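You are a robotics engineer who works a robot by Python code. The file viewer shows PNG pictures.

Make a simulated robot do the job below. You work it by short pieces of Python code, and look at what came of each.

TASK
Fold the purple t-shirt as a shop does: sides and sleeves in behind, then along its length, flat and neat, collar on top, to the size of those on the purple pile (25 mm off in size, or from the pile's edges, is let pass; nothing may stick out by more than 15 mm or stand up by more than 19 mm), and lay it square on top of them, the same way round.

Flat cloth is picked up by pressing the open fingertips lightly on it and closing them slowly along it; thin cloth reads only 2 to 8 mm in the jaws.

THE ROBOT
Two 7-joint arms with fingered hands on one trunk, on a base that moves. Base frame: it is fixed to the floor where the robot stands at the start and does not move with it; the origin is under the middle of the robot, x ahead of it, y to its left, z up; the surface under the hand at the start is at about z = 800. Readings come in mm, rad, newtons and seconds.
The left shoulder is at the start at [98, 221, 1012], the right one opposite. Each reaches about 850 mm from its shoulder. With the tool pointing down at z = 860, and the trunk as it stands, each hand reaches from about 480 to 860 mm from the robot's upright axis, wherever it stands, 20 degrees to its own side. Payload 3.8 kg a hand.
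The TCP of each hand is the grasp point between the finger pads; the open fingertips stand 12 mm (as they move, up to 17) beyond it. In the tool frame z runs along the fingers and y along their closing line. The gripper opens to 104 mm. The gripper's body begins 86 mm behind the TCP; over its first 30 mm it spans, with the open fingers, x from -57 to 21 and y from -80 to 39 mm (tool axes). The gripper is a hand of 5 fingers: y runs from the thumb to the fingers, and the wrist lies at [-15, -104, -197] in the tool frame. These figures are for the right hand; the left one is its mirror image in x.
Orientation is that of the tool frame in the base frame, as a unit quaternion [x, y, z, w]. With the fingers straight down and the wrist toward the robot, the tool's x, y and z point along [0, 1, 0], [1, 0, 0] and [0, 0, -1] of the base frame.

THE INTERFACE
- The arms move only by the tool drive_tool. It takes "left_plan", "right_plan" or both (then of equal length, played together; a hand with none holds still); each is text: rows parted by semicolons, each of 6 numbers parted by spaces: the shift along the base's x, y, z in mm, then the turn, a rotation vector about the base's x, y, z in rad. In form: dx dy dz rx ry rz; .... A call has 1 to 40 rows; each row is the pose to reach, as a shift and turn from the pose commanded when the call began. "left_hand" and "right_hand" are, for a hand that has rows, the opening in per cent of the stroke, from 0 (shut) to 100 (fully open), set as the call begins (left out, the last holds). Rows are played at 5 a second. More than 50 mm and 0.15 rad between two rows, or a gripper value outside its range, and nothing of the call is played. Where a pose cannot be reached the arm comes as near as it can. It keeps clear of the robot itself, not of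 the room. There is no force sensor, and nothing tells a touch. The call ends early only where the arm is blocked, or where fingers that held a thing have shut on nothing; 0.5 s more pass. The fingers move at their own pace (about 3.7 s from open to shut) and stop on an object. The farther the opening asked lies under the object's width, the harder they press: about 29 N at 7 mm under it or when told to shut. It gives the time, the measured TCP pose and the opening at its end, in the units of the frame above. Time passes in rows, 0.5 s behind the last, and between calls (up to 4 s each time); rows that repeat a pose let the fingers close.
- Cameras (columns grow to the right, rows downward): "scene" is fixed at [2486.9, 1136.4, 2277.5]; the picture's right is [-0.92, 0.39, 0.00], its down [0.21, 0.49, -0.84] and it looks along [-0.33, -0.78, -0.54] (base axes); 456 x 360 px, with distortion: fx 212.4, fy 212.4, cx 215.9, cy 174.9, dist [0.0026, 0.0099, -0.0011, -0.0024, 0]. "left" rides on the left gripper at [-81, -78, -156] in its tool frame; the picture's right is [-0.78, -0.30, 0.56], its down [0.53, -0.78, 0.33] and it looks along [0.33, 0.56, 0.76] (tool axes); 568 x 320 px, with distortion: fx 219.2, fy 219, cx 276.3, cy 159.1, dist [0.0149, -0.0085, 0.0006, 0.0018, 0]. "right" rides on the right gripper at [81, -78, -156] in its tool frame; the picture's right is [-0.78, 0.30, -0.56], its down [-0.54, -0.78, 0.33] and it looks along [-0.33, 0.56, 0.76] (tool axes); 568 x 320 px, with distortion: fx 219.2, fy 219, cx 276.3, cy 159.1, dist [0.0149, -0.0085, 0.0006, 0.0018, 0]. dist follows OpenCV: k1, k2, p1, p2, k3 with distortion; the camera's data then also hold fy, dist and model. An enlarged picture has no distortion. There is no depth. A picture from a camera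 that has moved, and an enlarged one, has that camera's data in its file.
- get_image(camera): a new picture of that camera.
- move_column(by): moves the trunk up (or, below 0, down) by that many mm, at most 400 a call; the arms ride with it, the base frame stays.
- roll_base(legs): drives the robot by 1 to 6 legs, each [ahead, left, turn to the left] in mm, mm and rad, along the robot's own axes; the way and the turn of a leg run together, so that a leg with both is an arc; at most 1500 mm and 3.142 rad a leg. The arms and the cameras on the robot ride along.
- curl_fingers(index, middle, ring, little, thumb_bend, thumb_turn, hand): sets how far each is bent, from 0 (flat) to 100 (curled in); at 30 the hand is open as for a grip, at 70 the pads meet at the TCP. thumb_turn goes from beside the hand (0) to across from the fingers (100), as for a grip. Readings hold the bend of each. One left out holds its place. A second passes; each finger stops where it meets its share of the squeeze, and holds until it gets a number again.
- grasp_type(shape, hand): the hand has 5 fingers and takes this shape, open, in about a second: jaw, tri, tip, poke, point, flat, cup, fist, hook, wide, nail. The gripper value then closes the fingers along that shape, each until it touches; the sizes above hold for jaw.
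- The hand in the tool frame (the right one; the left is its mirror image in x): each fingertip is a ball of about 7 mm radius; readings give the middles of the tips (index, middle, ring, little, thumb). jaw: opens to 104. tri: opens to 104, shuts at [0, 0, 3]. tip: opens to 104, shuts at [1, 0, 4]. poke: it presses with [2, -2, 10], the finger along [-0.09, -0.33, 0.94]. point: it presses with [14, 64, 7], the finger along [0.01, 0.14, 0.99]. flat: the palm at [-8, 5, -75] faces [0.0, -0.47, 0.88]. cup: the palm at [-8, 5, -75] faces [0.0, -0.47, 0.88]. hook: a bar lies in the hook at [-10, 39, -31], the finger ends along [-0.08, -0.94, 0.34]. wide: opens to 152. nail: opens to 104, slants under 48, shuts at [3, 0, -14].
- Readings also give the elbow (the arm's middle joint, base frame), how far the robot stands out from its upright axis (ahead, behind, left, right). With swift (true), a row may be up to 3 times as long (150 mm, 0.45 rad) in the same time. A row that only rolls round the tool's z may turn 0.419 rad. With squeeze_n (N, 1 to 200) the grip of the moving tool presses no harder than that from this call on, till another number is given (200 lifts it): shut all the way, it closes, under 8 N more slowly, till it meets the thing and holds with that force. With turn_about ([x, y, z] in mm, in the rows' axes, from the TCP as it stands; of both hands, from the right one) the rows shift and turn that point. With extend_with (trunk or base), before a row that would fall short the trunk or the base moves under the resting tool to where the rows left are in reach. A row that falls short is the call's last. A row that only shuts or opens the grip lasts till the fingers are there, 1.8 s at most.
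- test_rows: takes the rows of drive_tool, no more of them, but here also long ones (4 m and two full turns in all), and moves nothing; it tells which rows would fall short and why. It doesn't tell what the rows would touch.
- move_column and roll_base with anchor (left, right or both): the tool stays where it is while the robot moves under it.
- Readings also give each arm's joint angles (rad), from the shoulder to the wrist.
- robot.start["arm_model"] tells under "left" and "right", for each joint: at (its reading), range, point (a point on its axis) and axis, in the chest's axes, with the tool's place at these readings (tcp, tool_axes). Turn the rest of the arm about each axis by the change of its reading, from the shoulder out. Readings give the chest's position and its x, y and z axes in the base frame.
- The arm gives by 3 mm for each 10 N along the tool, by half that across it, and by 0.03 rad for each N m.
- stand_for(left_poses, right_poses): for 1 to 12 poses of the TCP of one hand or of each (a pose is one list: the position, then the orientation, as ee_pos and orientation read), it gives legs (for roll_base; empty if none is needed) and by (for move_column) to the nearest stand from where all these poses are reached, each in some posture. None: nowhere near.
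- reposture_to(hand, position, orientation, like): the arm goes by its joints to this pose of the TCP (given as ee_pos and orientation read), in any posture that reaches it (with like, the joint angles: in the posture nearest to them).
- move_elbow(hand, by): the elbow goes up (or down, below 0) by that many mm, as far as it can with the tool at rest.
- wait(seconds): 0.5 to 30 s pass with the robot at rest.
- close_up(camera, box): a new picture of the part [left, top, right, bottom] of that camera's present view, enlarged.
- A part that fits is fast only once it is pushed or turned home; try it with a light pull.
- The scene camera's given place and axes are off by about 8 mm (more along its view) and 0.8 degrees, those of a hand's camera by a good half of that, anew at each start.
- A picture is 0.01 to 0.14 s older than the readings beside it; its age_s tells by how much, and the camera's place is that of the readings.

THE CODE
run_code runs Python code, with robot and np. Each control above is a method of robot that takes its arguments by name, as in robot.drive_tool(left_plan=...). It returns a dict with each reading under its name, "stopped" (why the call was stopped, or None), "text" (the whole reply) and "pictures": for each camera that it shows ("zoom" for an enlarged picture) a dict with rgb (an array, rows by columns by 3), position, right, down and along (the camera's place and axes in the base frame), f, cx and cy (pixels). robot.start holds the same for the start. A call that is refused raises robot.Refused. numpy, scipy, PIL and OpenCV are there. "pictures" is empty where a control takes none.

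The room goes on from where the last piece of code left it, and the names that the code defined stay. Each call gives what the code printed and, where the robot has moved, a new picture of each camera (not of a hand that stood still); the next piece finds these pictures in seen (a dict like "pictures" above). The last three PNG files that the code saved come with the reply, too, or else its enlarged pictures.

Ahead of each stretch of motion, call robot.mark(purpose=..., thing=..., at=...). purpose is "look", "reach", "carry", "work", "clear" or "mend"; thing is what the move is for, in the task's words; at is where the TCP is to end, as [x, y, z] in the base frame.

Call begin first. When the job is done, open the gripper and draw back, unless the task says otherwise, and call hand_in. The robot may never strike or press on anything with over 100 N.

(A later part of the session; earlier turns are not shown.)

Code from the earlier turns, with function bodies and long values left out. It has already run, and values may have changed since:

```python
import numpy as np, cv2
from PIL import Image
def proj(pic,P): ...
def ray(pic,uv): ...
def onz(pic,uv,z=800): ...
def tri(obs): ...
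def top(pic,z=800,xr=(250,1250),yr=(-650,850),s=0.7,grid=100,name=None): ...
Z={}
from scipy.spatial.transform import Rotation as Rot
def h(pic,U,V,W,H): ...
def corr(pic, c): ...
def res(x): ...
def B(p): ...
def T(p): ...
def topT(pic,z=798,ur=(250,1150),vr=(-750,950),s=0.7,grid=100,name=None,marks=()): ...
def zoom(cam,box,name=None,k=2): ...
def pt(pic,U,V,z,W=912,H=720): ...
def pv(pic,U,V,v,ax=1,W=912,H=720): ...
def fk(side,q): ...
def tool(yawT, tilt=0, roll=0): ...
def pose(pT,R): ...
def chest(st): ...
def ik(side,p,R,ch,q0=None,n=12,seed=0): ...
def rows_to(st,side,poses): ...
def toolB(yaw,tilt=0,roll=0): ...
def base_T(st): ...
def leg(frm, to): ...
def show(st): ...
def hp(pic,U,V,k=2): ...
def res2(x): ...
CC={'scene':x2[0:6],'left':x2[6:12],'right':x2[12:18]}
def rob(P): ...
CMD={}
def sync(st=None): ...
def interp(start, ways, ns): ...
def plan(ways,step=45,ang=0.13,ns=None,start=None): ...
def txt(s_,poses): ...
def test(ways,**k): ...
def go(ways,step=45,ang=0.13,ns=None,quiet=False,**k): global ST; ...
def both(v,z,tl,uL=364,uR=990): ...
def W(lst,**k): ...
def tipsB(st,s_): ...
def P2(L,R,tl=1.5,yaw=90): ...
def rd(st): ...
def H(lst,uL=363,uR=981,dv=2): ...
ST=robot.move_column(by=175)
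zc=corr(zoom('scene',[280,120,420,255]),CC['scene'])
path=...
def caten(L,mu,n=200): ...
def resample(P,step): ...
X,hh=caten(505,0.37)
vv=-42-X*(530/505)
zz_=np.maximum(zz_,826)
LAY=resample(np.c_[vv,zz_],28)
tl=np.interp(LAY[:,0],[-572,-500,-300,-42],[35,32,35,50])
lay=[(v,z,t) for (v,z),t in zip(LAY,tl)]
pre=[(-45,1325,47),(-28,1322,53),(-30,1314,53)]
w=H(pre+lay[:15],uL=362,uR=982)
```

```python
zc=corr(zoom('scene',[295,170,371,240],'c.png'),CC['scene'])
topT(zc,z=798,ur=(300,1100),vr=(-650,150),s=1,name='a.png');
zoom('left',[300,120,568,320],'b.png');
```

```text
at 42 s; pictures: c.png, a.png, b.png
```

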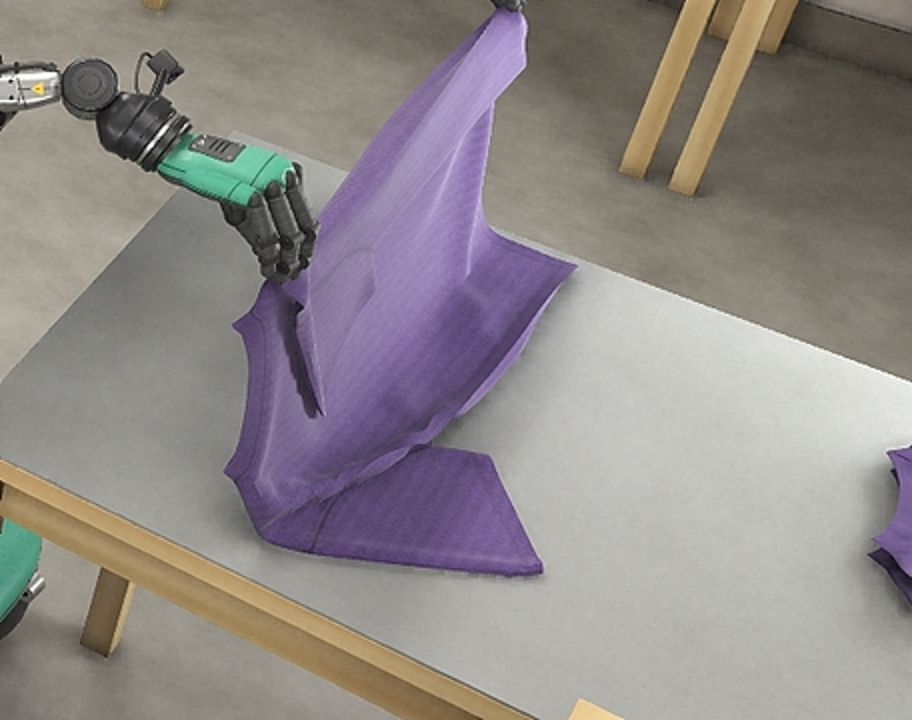

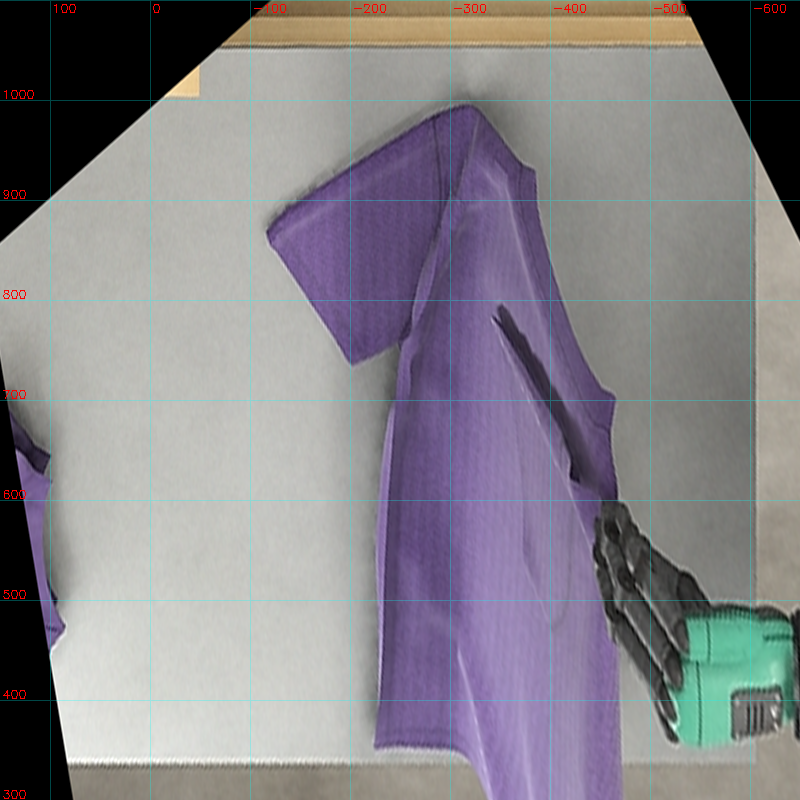

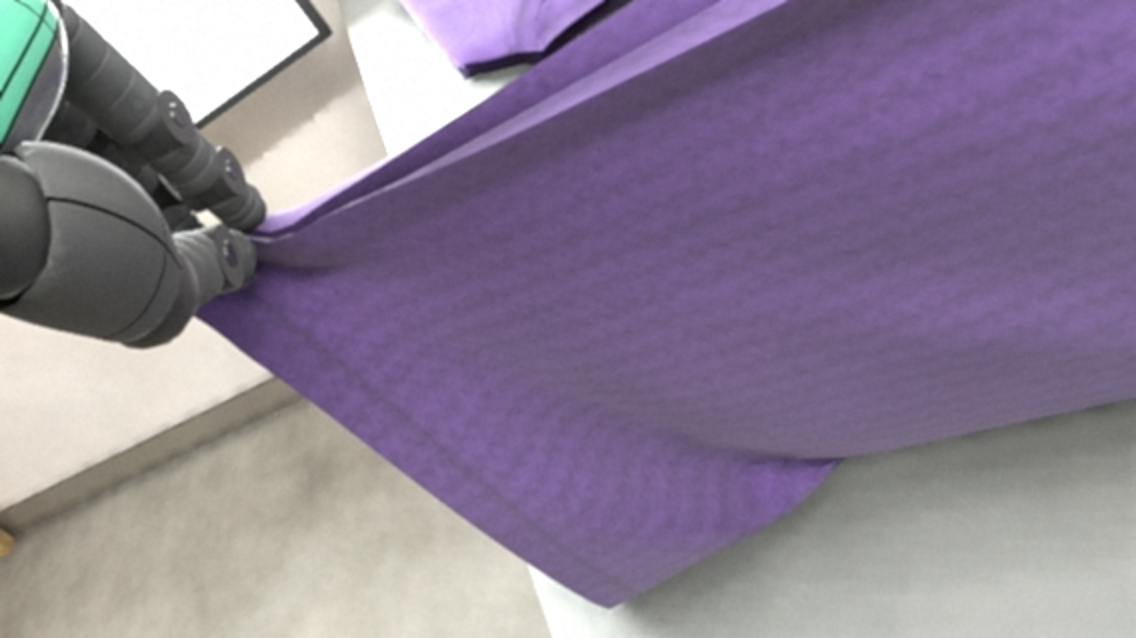

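```python
rest=resample([(-368,1086),(-420,1030),(-470,970),(-515,912),(-555,862),(-585,832),(-600,824)],24)[1:]
rest=[(v,z,35) for v,z in rest]
test(H(rest[::3]+[(-625,820,35),(-670,840,35),(-660,900,20)],uL=362,uR=982));
w=H(rest,uL=362,uR=982)
go(w,ns=[1]*len(w['left']),quiet=True);rd(ST);show(ST)
zc=corr(zoom('scene',[280,175,370,246],'c.png'),CC['scene'])
topT(zc,z=798,ur=(300,1100),vr=(-700,100),s=1,name='a.png');
```

```text
every row is in reach
left [ 362.7 -599.6  826. ] lag [ 0.7 -1.6  3. ] w 0.0 rot [ 0.011 -0.002  0.006] tipz [817.9 816.1 818.6 830.3 811.4] [70.0, 71.0, 72.0, 72.0, 70.0, 100.0]
right [ 982.  -601.3  826.1] lag [ 0.  -1.3  2.1] w 0.0 rot [0.005 0.003 0.001] tipz [817.  815.8 819.7 829.3 809. ] [69.0, 71.0, 72.0, 72.0, 69.0, 100.0]
stopped: None t 45.9 base [ 702.  -858.6   89.7] trunk [-434.0, 22.0] chest [ 702. -888. 1364.] out [290.0, 370.0, 400.0, 350.0]
left T [ 362.7 -599.6  826. ] w 0.0 q [-0.831, 0.309, 0.131, 1.67, 0.124, 0.401, 0.225] elb [  387. -1031.  1156.]
right T [ 982.  -601.3  826.1] w 0.0 q [-0.806, 0.003, 0.206, 1.737, -0.508, 0.389, 0.579] elb [  929. -1040.  1142.]
at 46 s; pictures: scene, right, left, c.png, a.png
```

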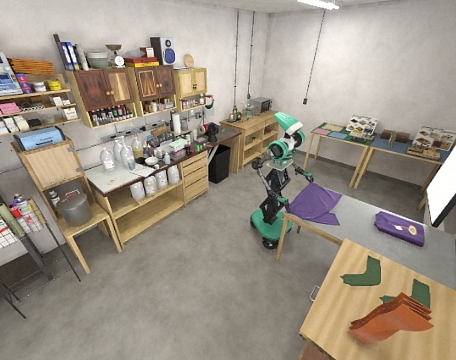

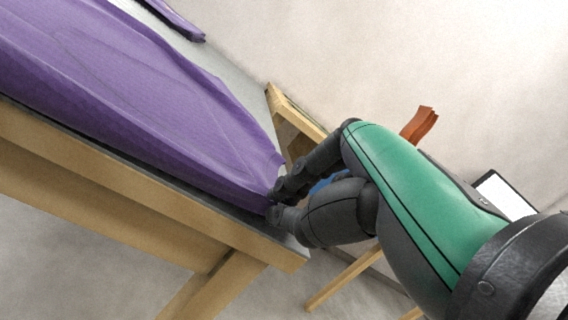

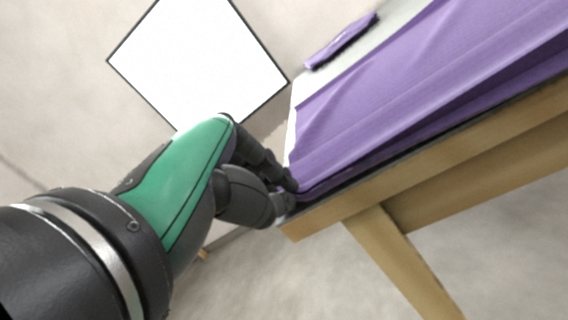

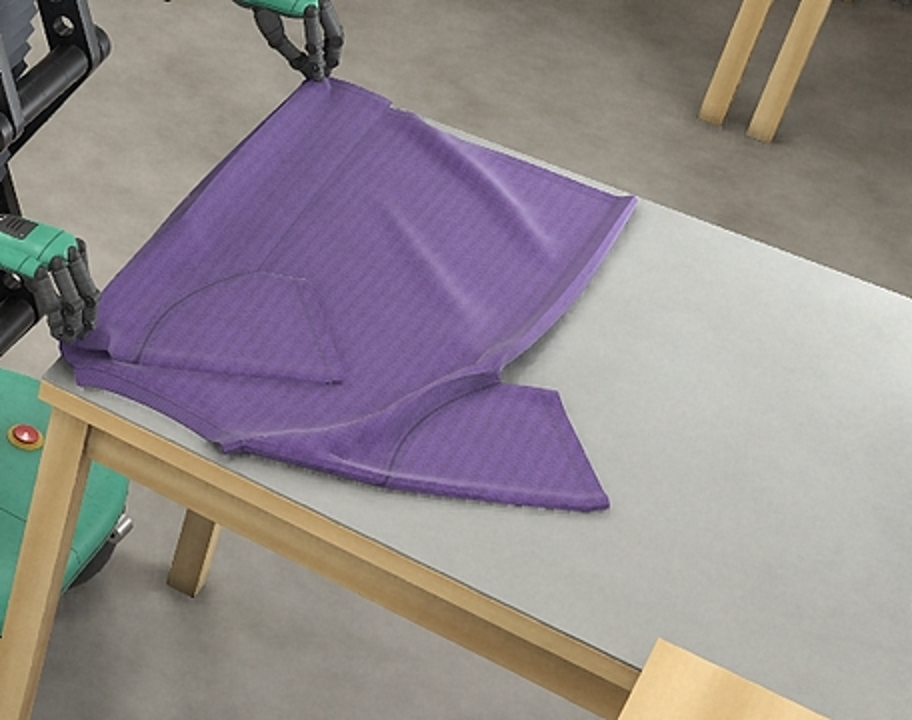

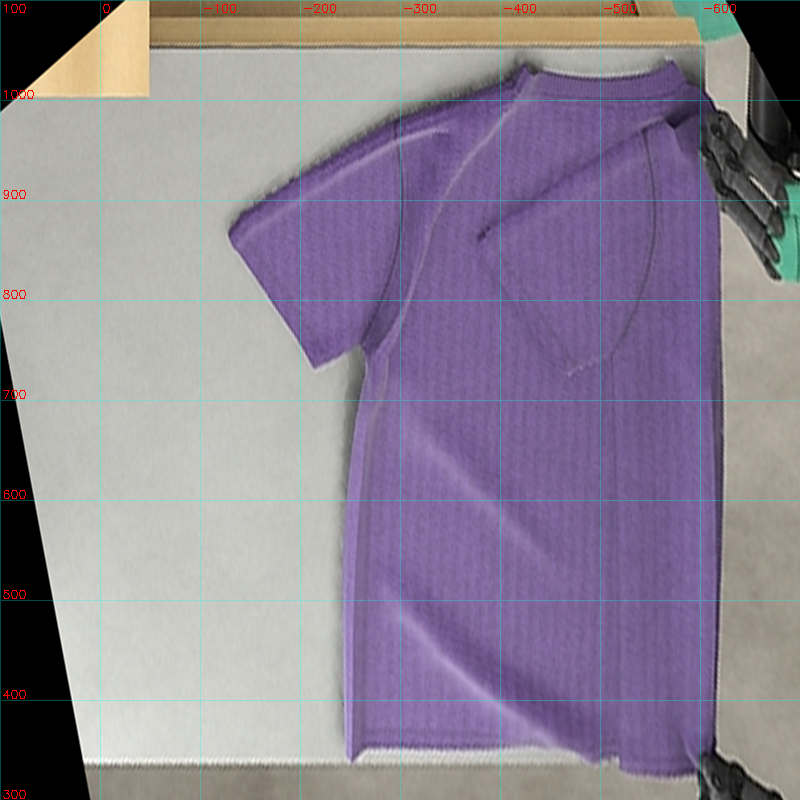

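```python
robot.mark(purpose='clear',thing='purple t-shirt',at=list(map(float,B([362,-645,880]))))
w=H([(-600,822,35)]*4+[(-612,822,35),(-630,826,35),(-648,838,35),(-650,870,32),(-625,905,28)],uL=362,uR=982)
go(w,ns=[1]*len(w['left']),quiet=True,left_hand=35,right_hand=35);rd(ST)
zc=corr(zoom('scene',[280,175,370,246],'c.png'),CC['scene'])
topT(zc,z=798,ur=(300,1100),vr=(-700,100),s=1,name='a.png');
```

```text
left [ 362.6 -624.   907.6] lag [ 0.6 -1.   3.6] w 35.8 rot [ 0.003 -0.002  0.   ] tipz [909.5 908.2 913.1 924.2 885.4] [56.0, 56.0, 56.0, 56.0, 57.0, 100.0]
right [ 982.4 -624.8  906.7] lag [0.4 0.2 1.7] w 36.0 rot [-0.001 -0.002 -0.002] tipz [908.  907.6 912.  923.4 884.2] [56.0, 56.0, 56.0, 56.0, 56.0, 100.0]
at 48 s; pictures: scene, right, left, c.png, a.png
```

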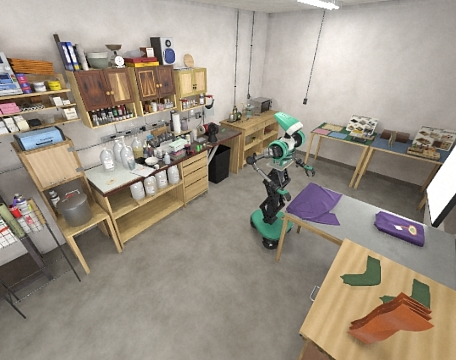

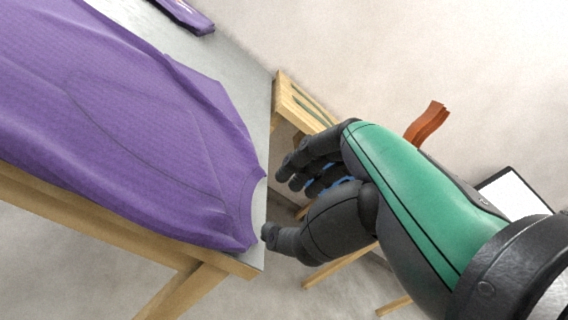

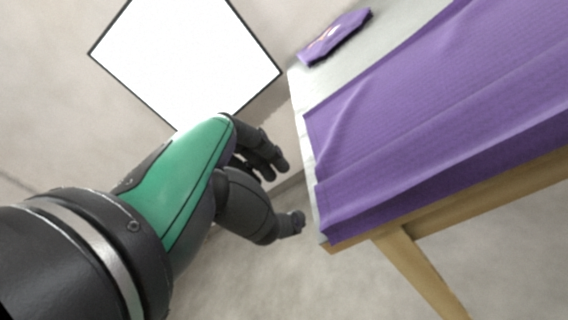

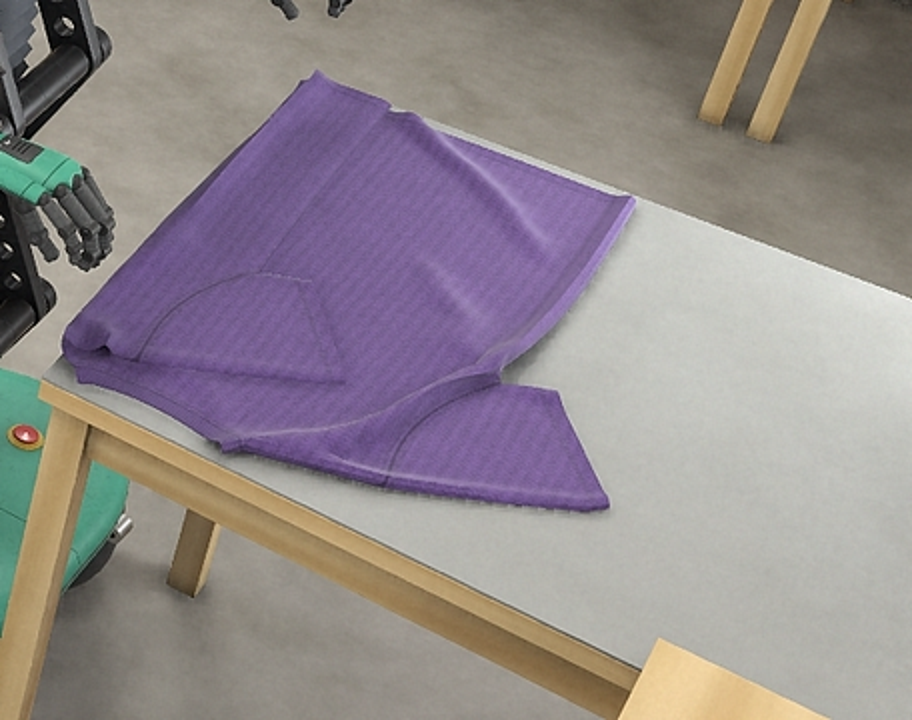

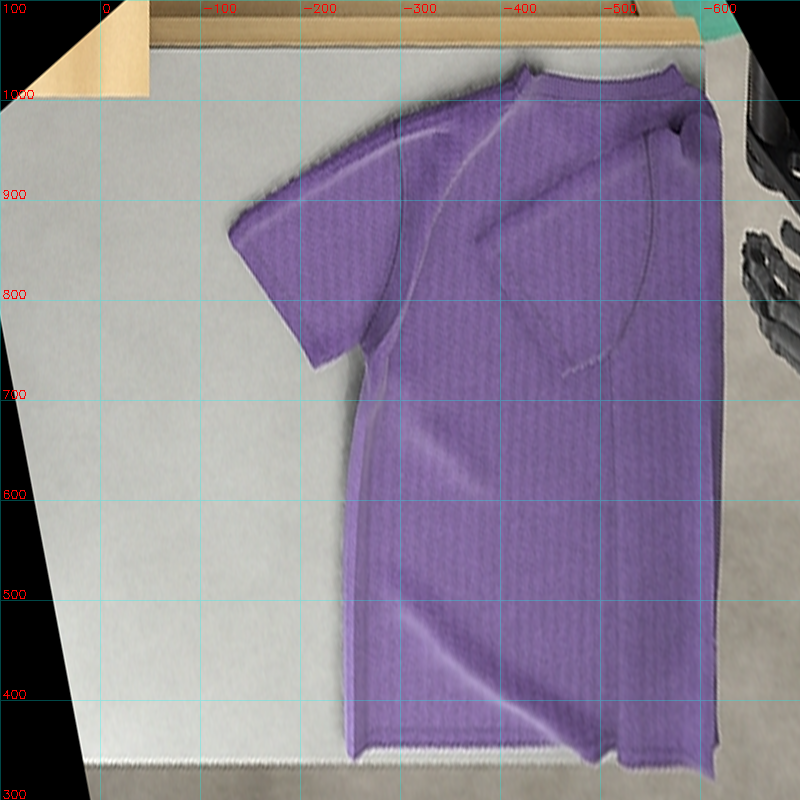

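```python
Z['r6']=zoom('right',[90,130,330,290],'a.png');Z['l6']=zoom('left',[280,80,520,270],'b.png');Z['s6']=zoom('scene',[282,190,358,240],'c.png',k=2.5)
```

```text
at 48 s; pictures: a.png, b.png, c.png
```

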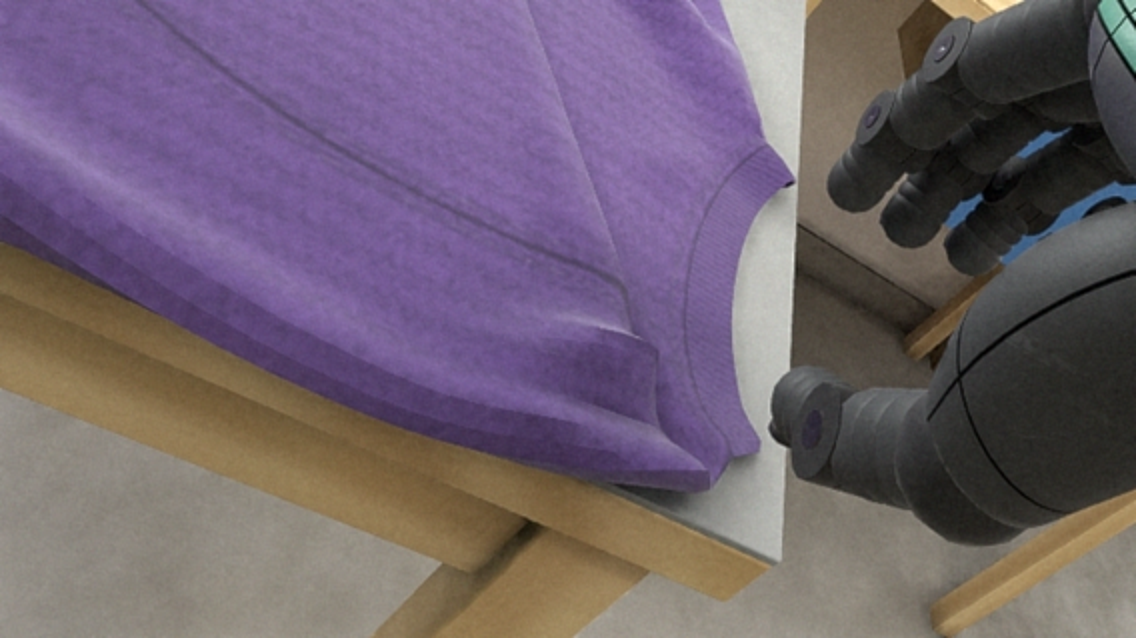

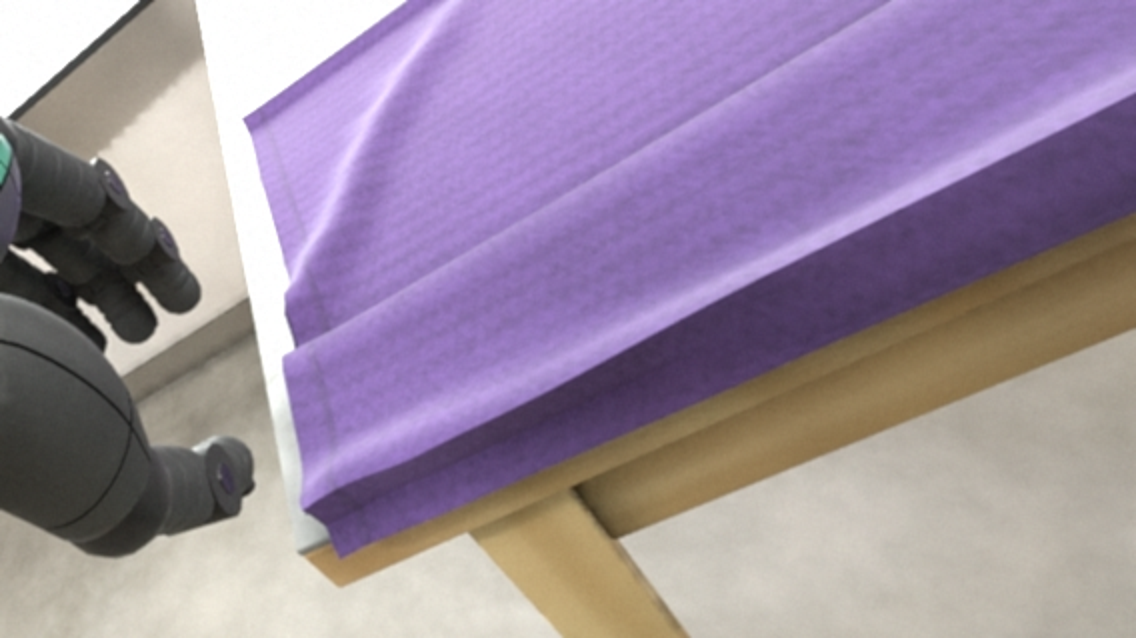

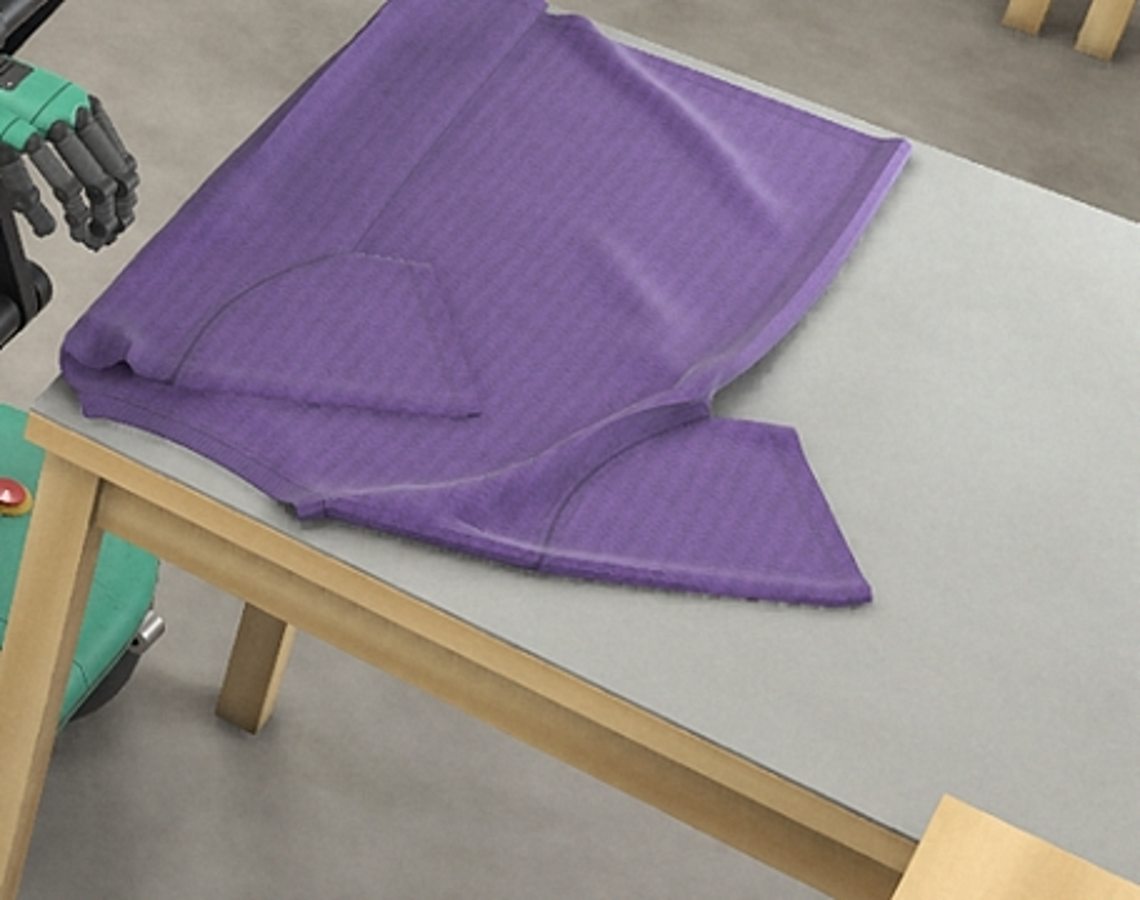

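```python
robot.mark(purpose='reach',thing='purple t-shirt',at=list(map(float,B([375,-262,812]))))
w={'left':[((368,-520,990),tool(90,15)),((375,-290,1075),tool(90,1.5))],'right':[((950,-510,990),tool(90,15)),((860,-230,1075),tool(90,1.5))]}
test(w)
go(w,step=45,quiet=True,left_hand=45,right_hand=45)
m0={s_:np.array(ST[s_+'_ee_pos']) for s_ in CMD}
def ride(fn,**k):
    global ST
    m0={s_:(np.array(ST[s_+'_ee_pos']),Rot.from_quat(ST[s_+'_orientation']).as_matrix()) for s_ in CMD}
    ST=fn(**k)
    for s_ in CMD:
        p1,R1=np.array(ST[s_+'_ee_pos']),Rot.from_quat(ST[s_+'_orientation']).as_matrix()
        dR=R1@m0[s_][1].T
        CMD[s_]=(p1+dR@(CMD[s_][0]-m0[s_][0]),dR@CMD[s_][1])
    show(ST);print([l for l in ST['text'].split('\n') if 'short' in l or 'bump' in l]);return ST
ride(robot.move_column,by=-175);
Z['r7']=zoom('right',[60,60,400,300],'a.png');Z['l7']=zoom('left',[230,60,568,300],'b.png')
```

```text
every row is in reach
stopped: None t 54.3 base [ 702.  -858.6   89.7] trunk [-259.0, 197.0] chest [ 702. -859. 1187.] out [690.0, 370.0, 490.0, 340.0]
left T [ 375.3 -290.5  905.3] w 44.5 q [0.503, 0.749, -0.204, 1.761, 0.648, -1.307, 0.293] elb [ 288. -705.  994.]
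right T [ 860.5 -229.6  903.2] w 44.5 q [0.745, 0.211, -0.36, 1.522, 0.19, -1.419, 0.34] elb [ 976. -626.  969.]
[]
at 54 s; pictures: scene, right, left, a.png, b.png
```

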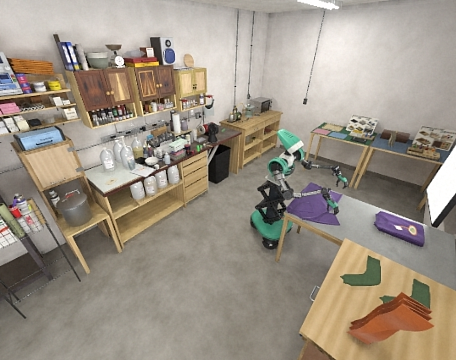

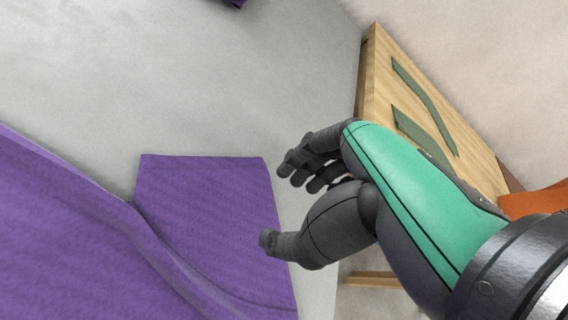

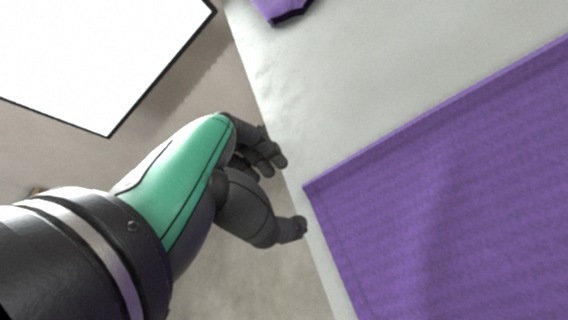

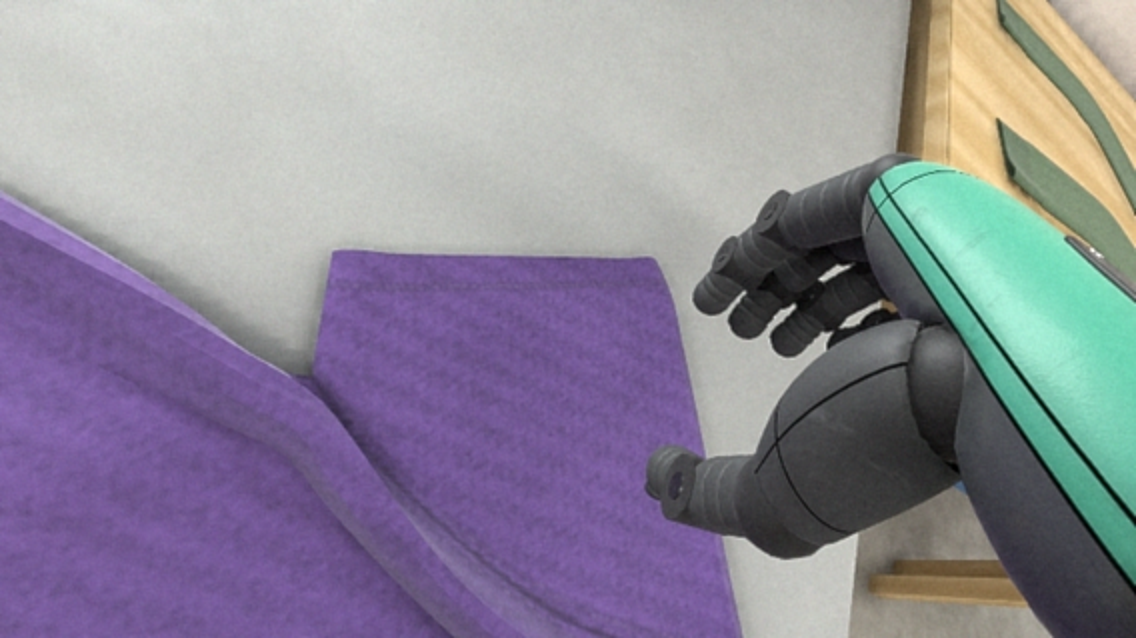

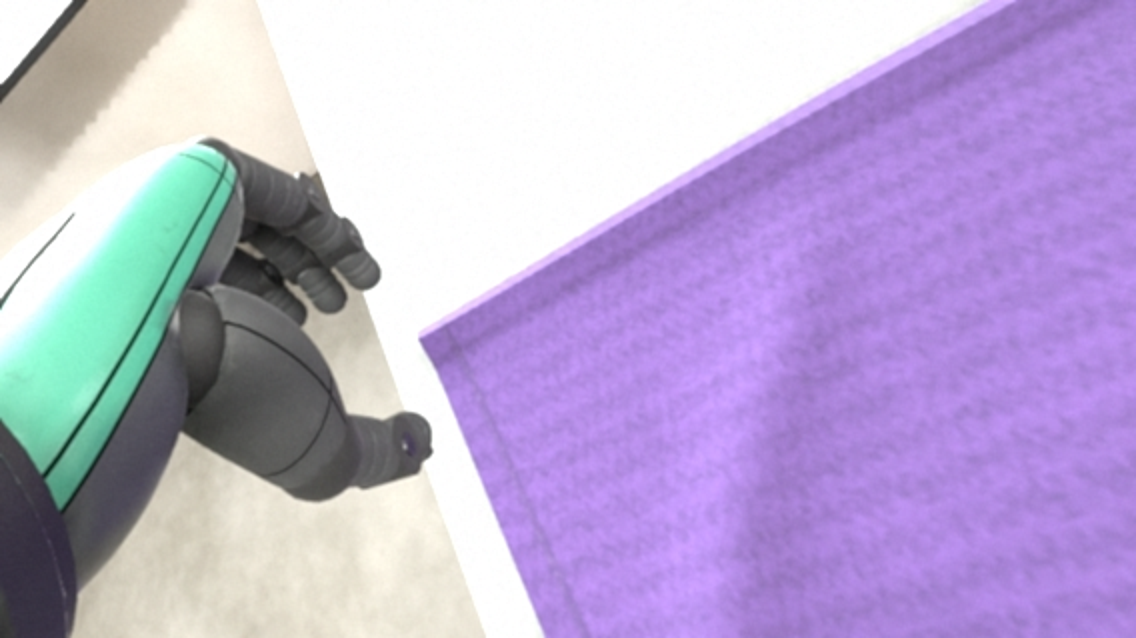

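```python
S7=seen
a=topT(corr(Z['l7'],CC['left']),z=798,ur=(320,620),vr=(-450,-150),s=2,grid=50)
b=topT(corr(Z['s6'],CC['scene']),z=798,ur=(320,620),vr=(-450,-150),s=2,grid=50)
Image.fromarray(np.hstack([a,b])).save('a.png')
a=topT(corr(S7['right'],CC['right']),z=798,ur=(650,1050),vr=(-400,-100),s=2,grid=50)
b=topT(corr(Z['s6'],CC['scene']),z=798,ur=(650,1050),vr=(-400,-100),s=2,grid=50)
Image.fromarray(np.hstack([a,b])).save('b.png')
l7=corr(Z['l7'],CC['left']);s6=corr(Z['s6'],CC['scene']);r7=corr(Z['r7'],CC['right']);l6=corr(Z['l6'],CC['left']);r6=corr(Z['r6'],CC['right'])
for nm,o in dict(hemridge=[(l7,hp(0,419,338)),(s6,hp(0,905,138,2.5)),(l6,hp(0,244,121))],sll=[(r7,hp(0,333,251)),(s6,hp(0,797,429,2.5))],tip=[(r7,hp(0,655,259)),(s6,hp(0,872,599,2.5))],arm=[(r7,hp(0,313,375)),(s6,hp(0,711,416,2.5))],
   colN=[(r6,hp(0,760,452)),(s6,hp(0,85,415,2.5))],colF=[(r6,hp(0,795,182)),(s6,hp(0,300,518,2.5))],loop=[(r6,hp(0,657,350)),(s6,hp(0,125,361,2.5))],nose=[(r6,hp(0,710,482)),(s6,hp(0,61,352,2.5))],wr=[(l6,hp(0,286,297)),(s6,hp(0,580,14,2.5))]).items():
    P,e=tri(o);print(nm,T(P).round(0),np.round(e,1))
```

```text
hemridge [ 362. -249.  815.] [1.8 3.1 1.5]
sll [ 735. -214.  799.] [2.3 2.3]
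tip [ 863. -128.  796.] [0.4 0.4]
arm [ 757. -260.  798.] [0.9 0.9]
colN [1032. -575.  794.] [1.7 1.7]
colF [1035. -425.  798.] [1.3 1.3]
loop [ 981. -573.  810.] [0.9 0.9]
nose [1005. -609.  812.] [1.4 1.4]
wr [ 364. -487.  819.] [3.2 3.2]
at 54 s; pictures: a.png, b.png
```

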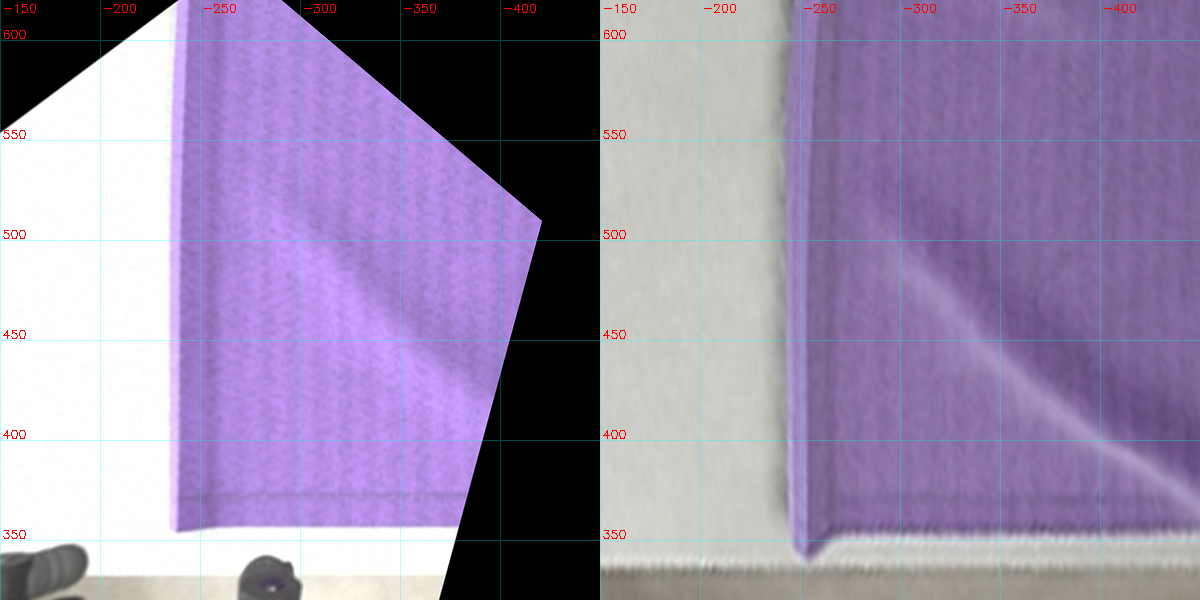

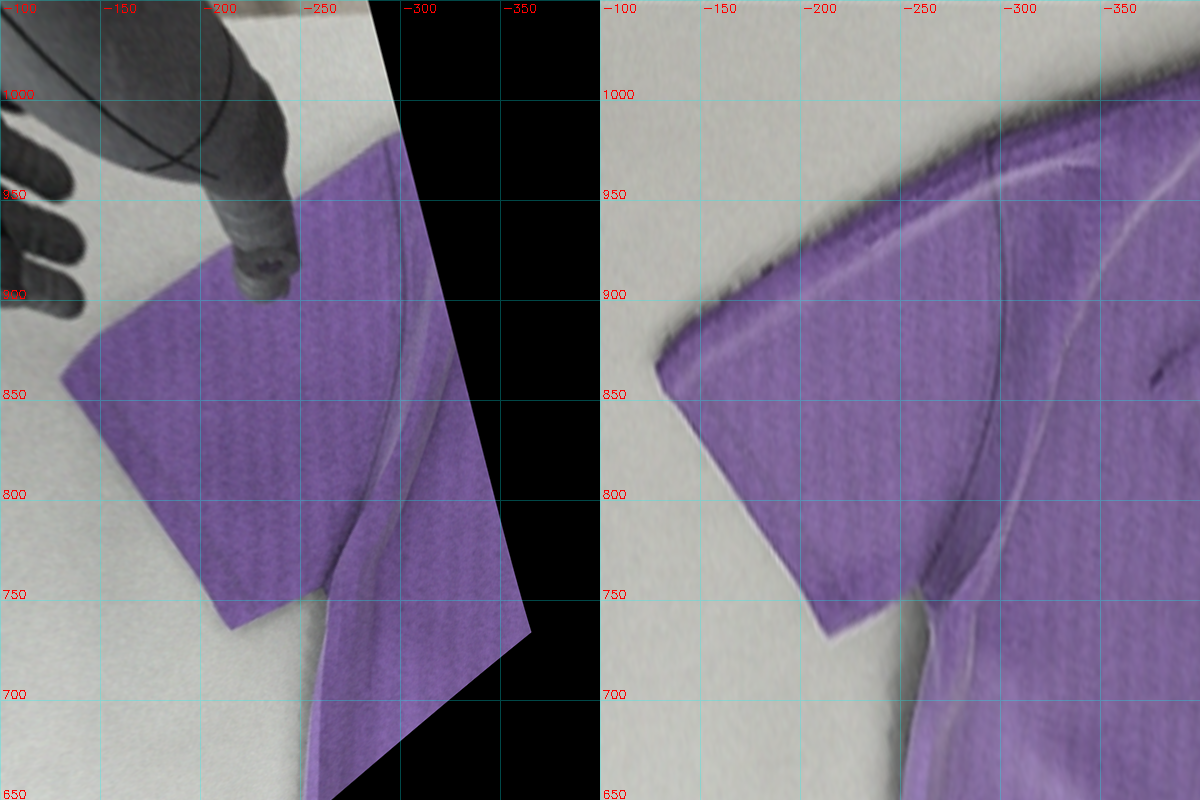

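```python
robot.mark(purpose='reach',thing='purple t-shirt',at=list(map(float,B([385,-248,811]))))
w={'left':[((385,-250,840),tool(90,0)),((385,-248,816),tool(90,0)),((385,-248,807),tool(90,0))],'right':[((858,-165,840),tool(90,1.5)),((858,-162,816),tool(90,1.5)),((858,-162,807),tool(90,1.5))]}
test(w)
go(w,step=[30,12,4.5],quiet=True,left_hand=30,right_hand=33);rd(ST)
zoom('left',[200,100,400,270],'a.png');zoom('right',[170,110,370,280],'b.png');
```

```text
every row is in reach
left [ 386.  -249.2  812.2] lag [ 1.  -1.2  5.2] w 32.2 rot [ 0.004  0.001 -0.   ] tipz [800.9 801.4 805.3 816.5 801.9] [58.0, 58.0, 58.0, 58.0, 57.0, 100.0]
right [ 858.4 -161.   808. ] lag [0.4 1.  1. ] w 35.0 rot [ 0.002 -0.004 -0.   ] tipz [798.2 797.2 802.  813.5 798.7] [57.0, 57.0, 57.0, 57.0, 56.0, 100.0]
at 57 s; pictures: scene, right, left, a.png, b.png
```

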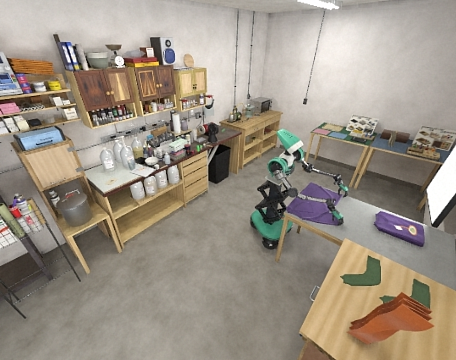

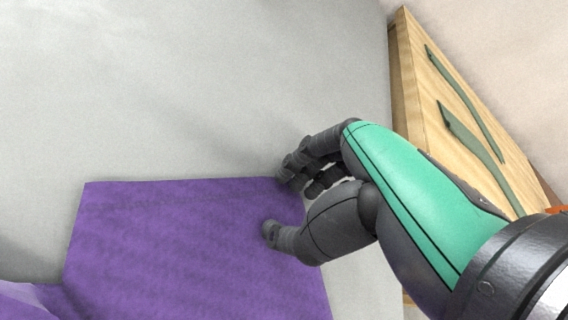

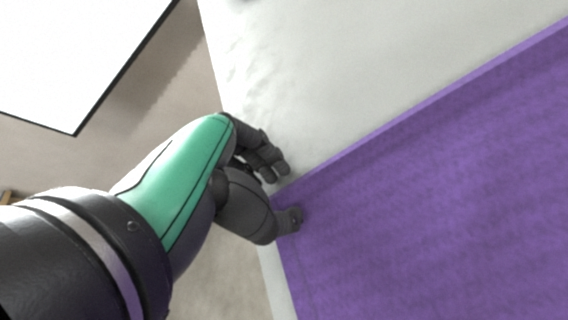

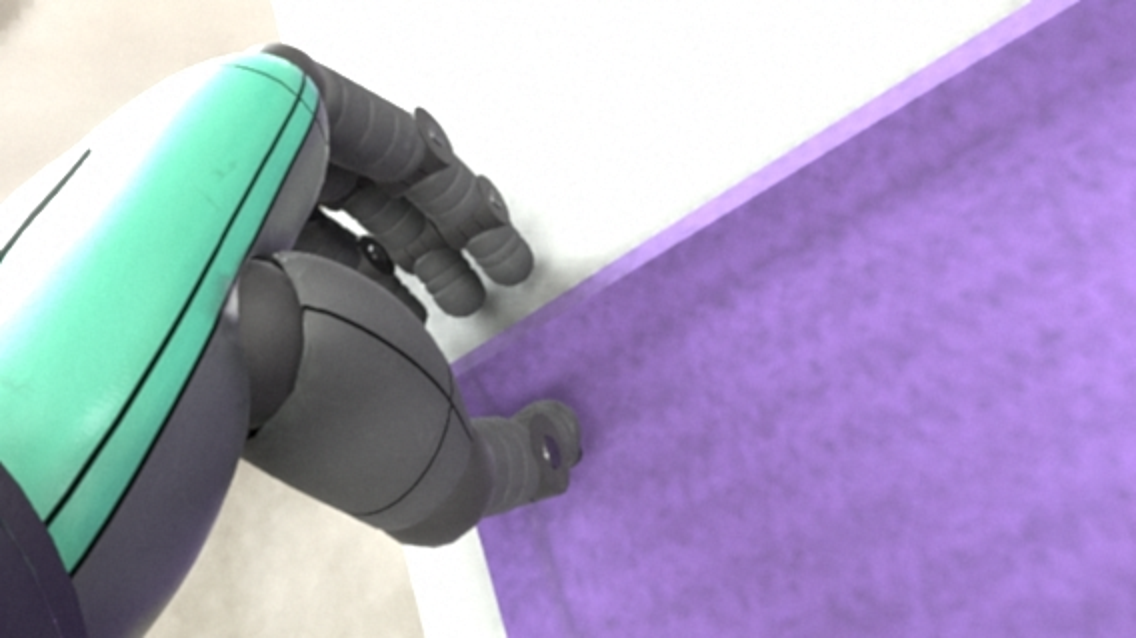

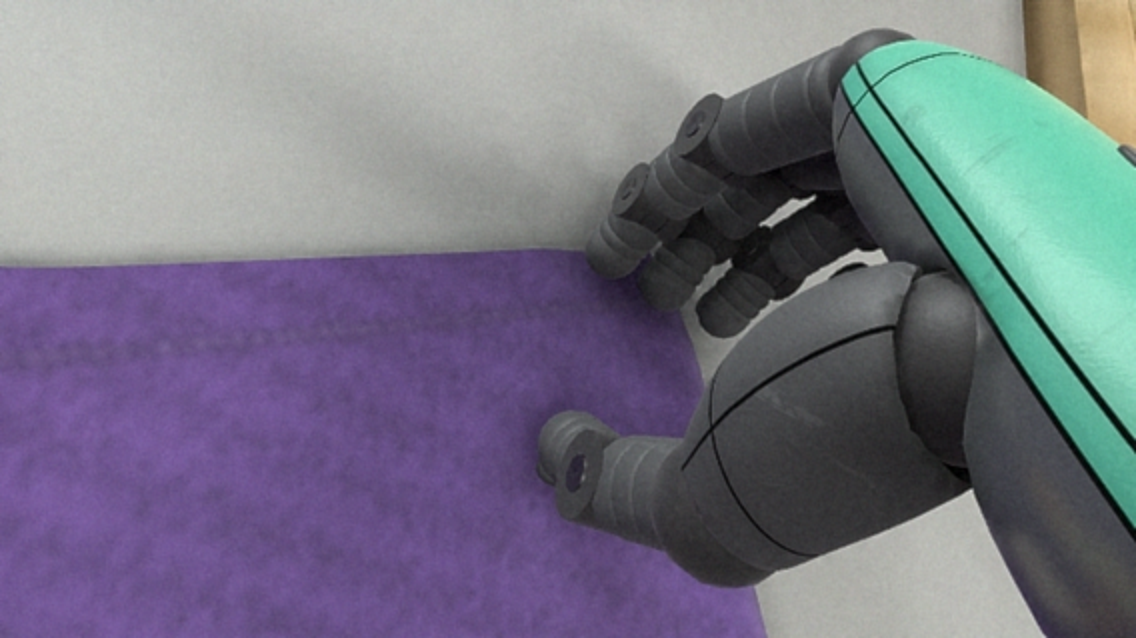

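```python
robot.mark(purpose='work',thing='purple t-shirt',at=list(map(float,B([385,-248,811]))))
w={'left':[((385,-248,807),tool(90,0))]*8,'right':[((858,-162,805.5),tool(90,1.5))]*8}
go(w,ns=[1]*8,quiet=True,left_hand=0,right_hand=0);rd(ST);print(ST['left_fingertips'],ST['right_fingertips'])
zoom('left',[200,100,400,270],'a.png');zoom('right',[170,110,370,280],'b.png');
```

```text
left [ 386.  -249.4  812.7] lag [ 1.  -1.4  5.7] w 0.0 rot [ 0.003 -0.003 -0.   ] tipz [802.  801.5 804.7 818.2 802.7] [70.0, 71.0, 72.0, 72.0, 69.0, 100.0]
right [ 857.5 -161.7  808.1] lag [-0.5  0.3  2.6] w 0.0 rot [ 0.004 -0.004 -0.   ] tipz [796.6 797.4 800.7 814.  796.9] [70.0, 71.0, 72.0, 72.0, 70.0, 100.0]
[[-6.7, 2.3, 3.7], [10.9, -0.6, 4.2], [27.9, -0.8, 0.9], [42.5, 2.8, -12.6], [1.4, -10.4, 3.0]] [[7.8, 2.6, 4.5], [-11.9, 4.5, 3.9], [-27.2, -0.4, 0.5], [-43.4, 2.2, -12.6], [-1.0, -7.2, 4.0]]
at 59 s; pictures: scene, right, left, a.png, b.png
```

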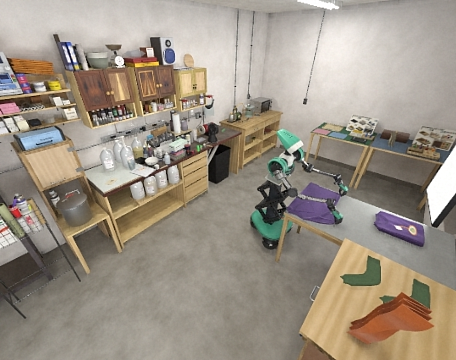

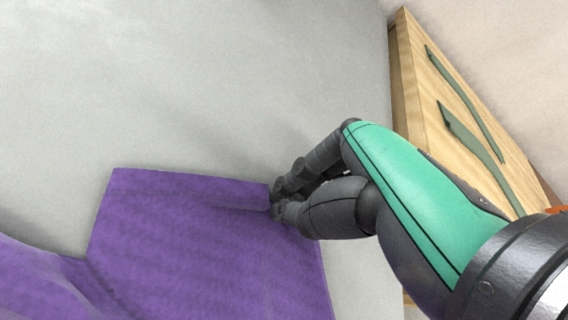

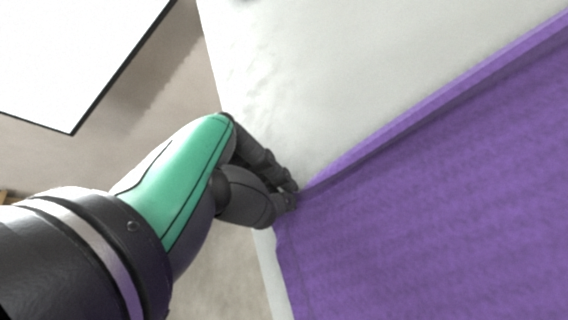

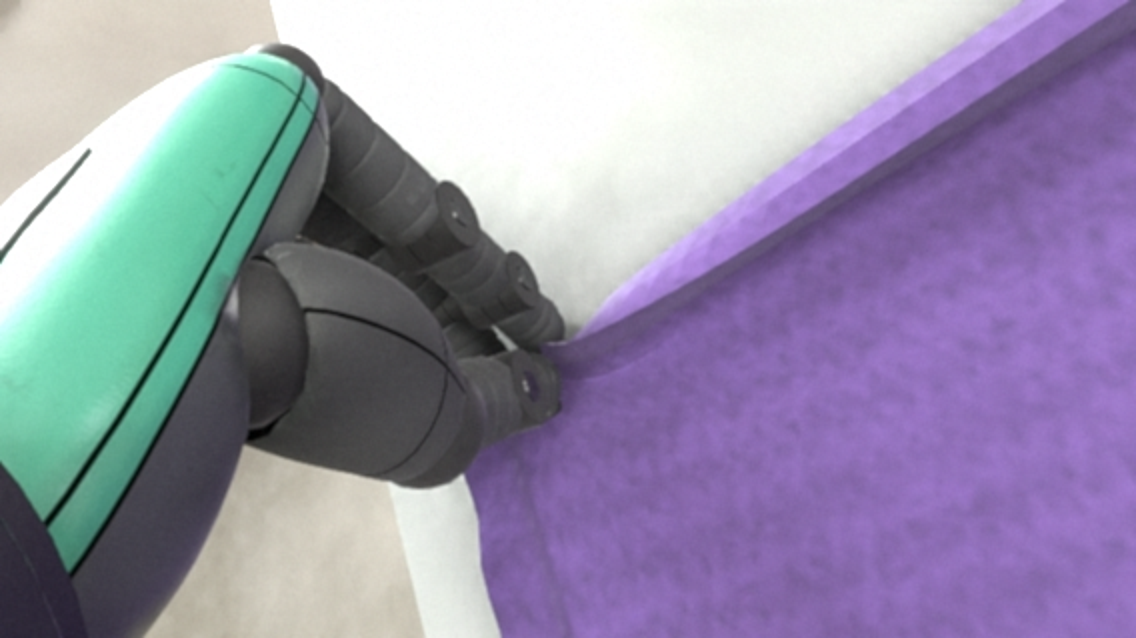

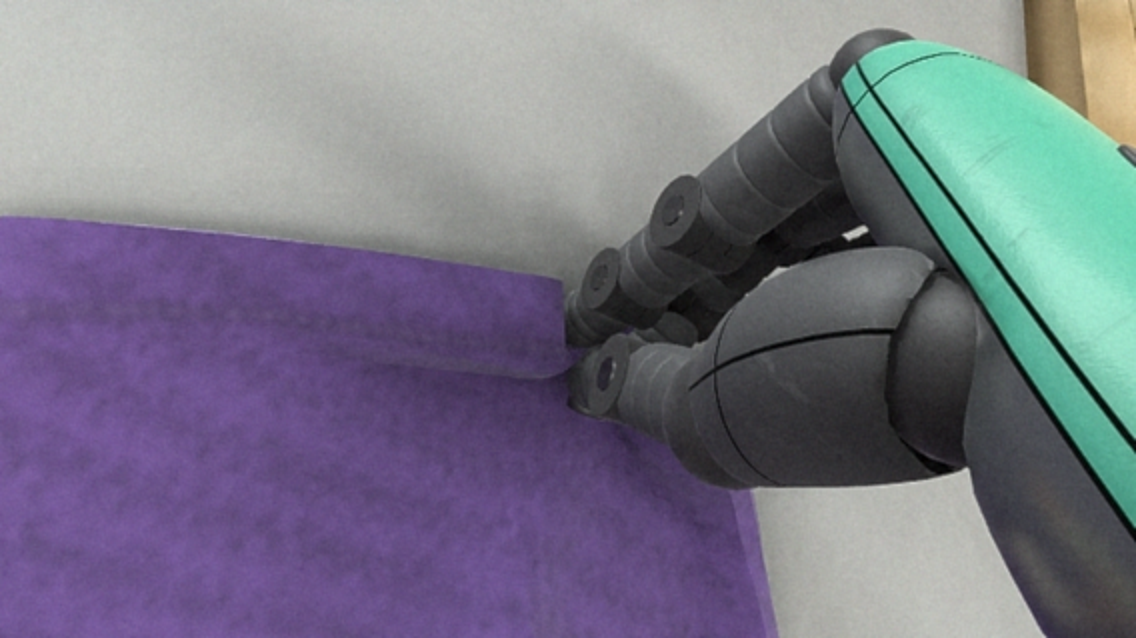

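```python
robot.mark(purpose='work',thing='purple t-shirt',at=list(map(float,B([383,-205,835]))))
w={'left':[((385,-245,822),tool(90,0)),((382,-205,835),tool(90,0))],'right':[((858,-158,822),tool(90,3)),((860,-112,840),tool(90,10))]}
test(w)
go(w,step=[15,13],quiet=True);rd(ST)
def sview(name='a.png',z=798,ur=(300,1100),vr=(-700,100),box=[280,175,370,246],raw='c.png'):
    zc=corr(zoom('scene',box,raw),CC['scene']); topT(zc,z=z,ur=ur,vr=vr,s=1,name=name); return zc
sview();
```

```text
every row is in reach
left [ 382.6 -206.4  835.4] lag [ 0.6 -1.4  0.4] w 0.0 rot [ 0.002 -0.    -0.   ] tipz [824.7 824.2 827.5 841.  824.9] [70.0, 71.0, 72.0, 72.0, 70.0, 100.0]
right [ 859.6 -111.7  839.1] lag [-0.4  0.3 -0.9] w 0.0 rot [ 0.002 -0.006  0.005] tipz [828.4 829.1 831.7 845.2 826.6] [69.0, 71.0, 72.0, 72.0, 70.0, 100.0]
at 61 s; pictures: scene, right, left, c.png, a.png
```

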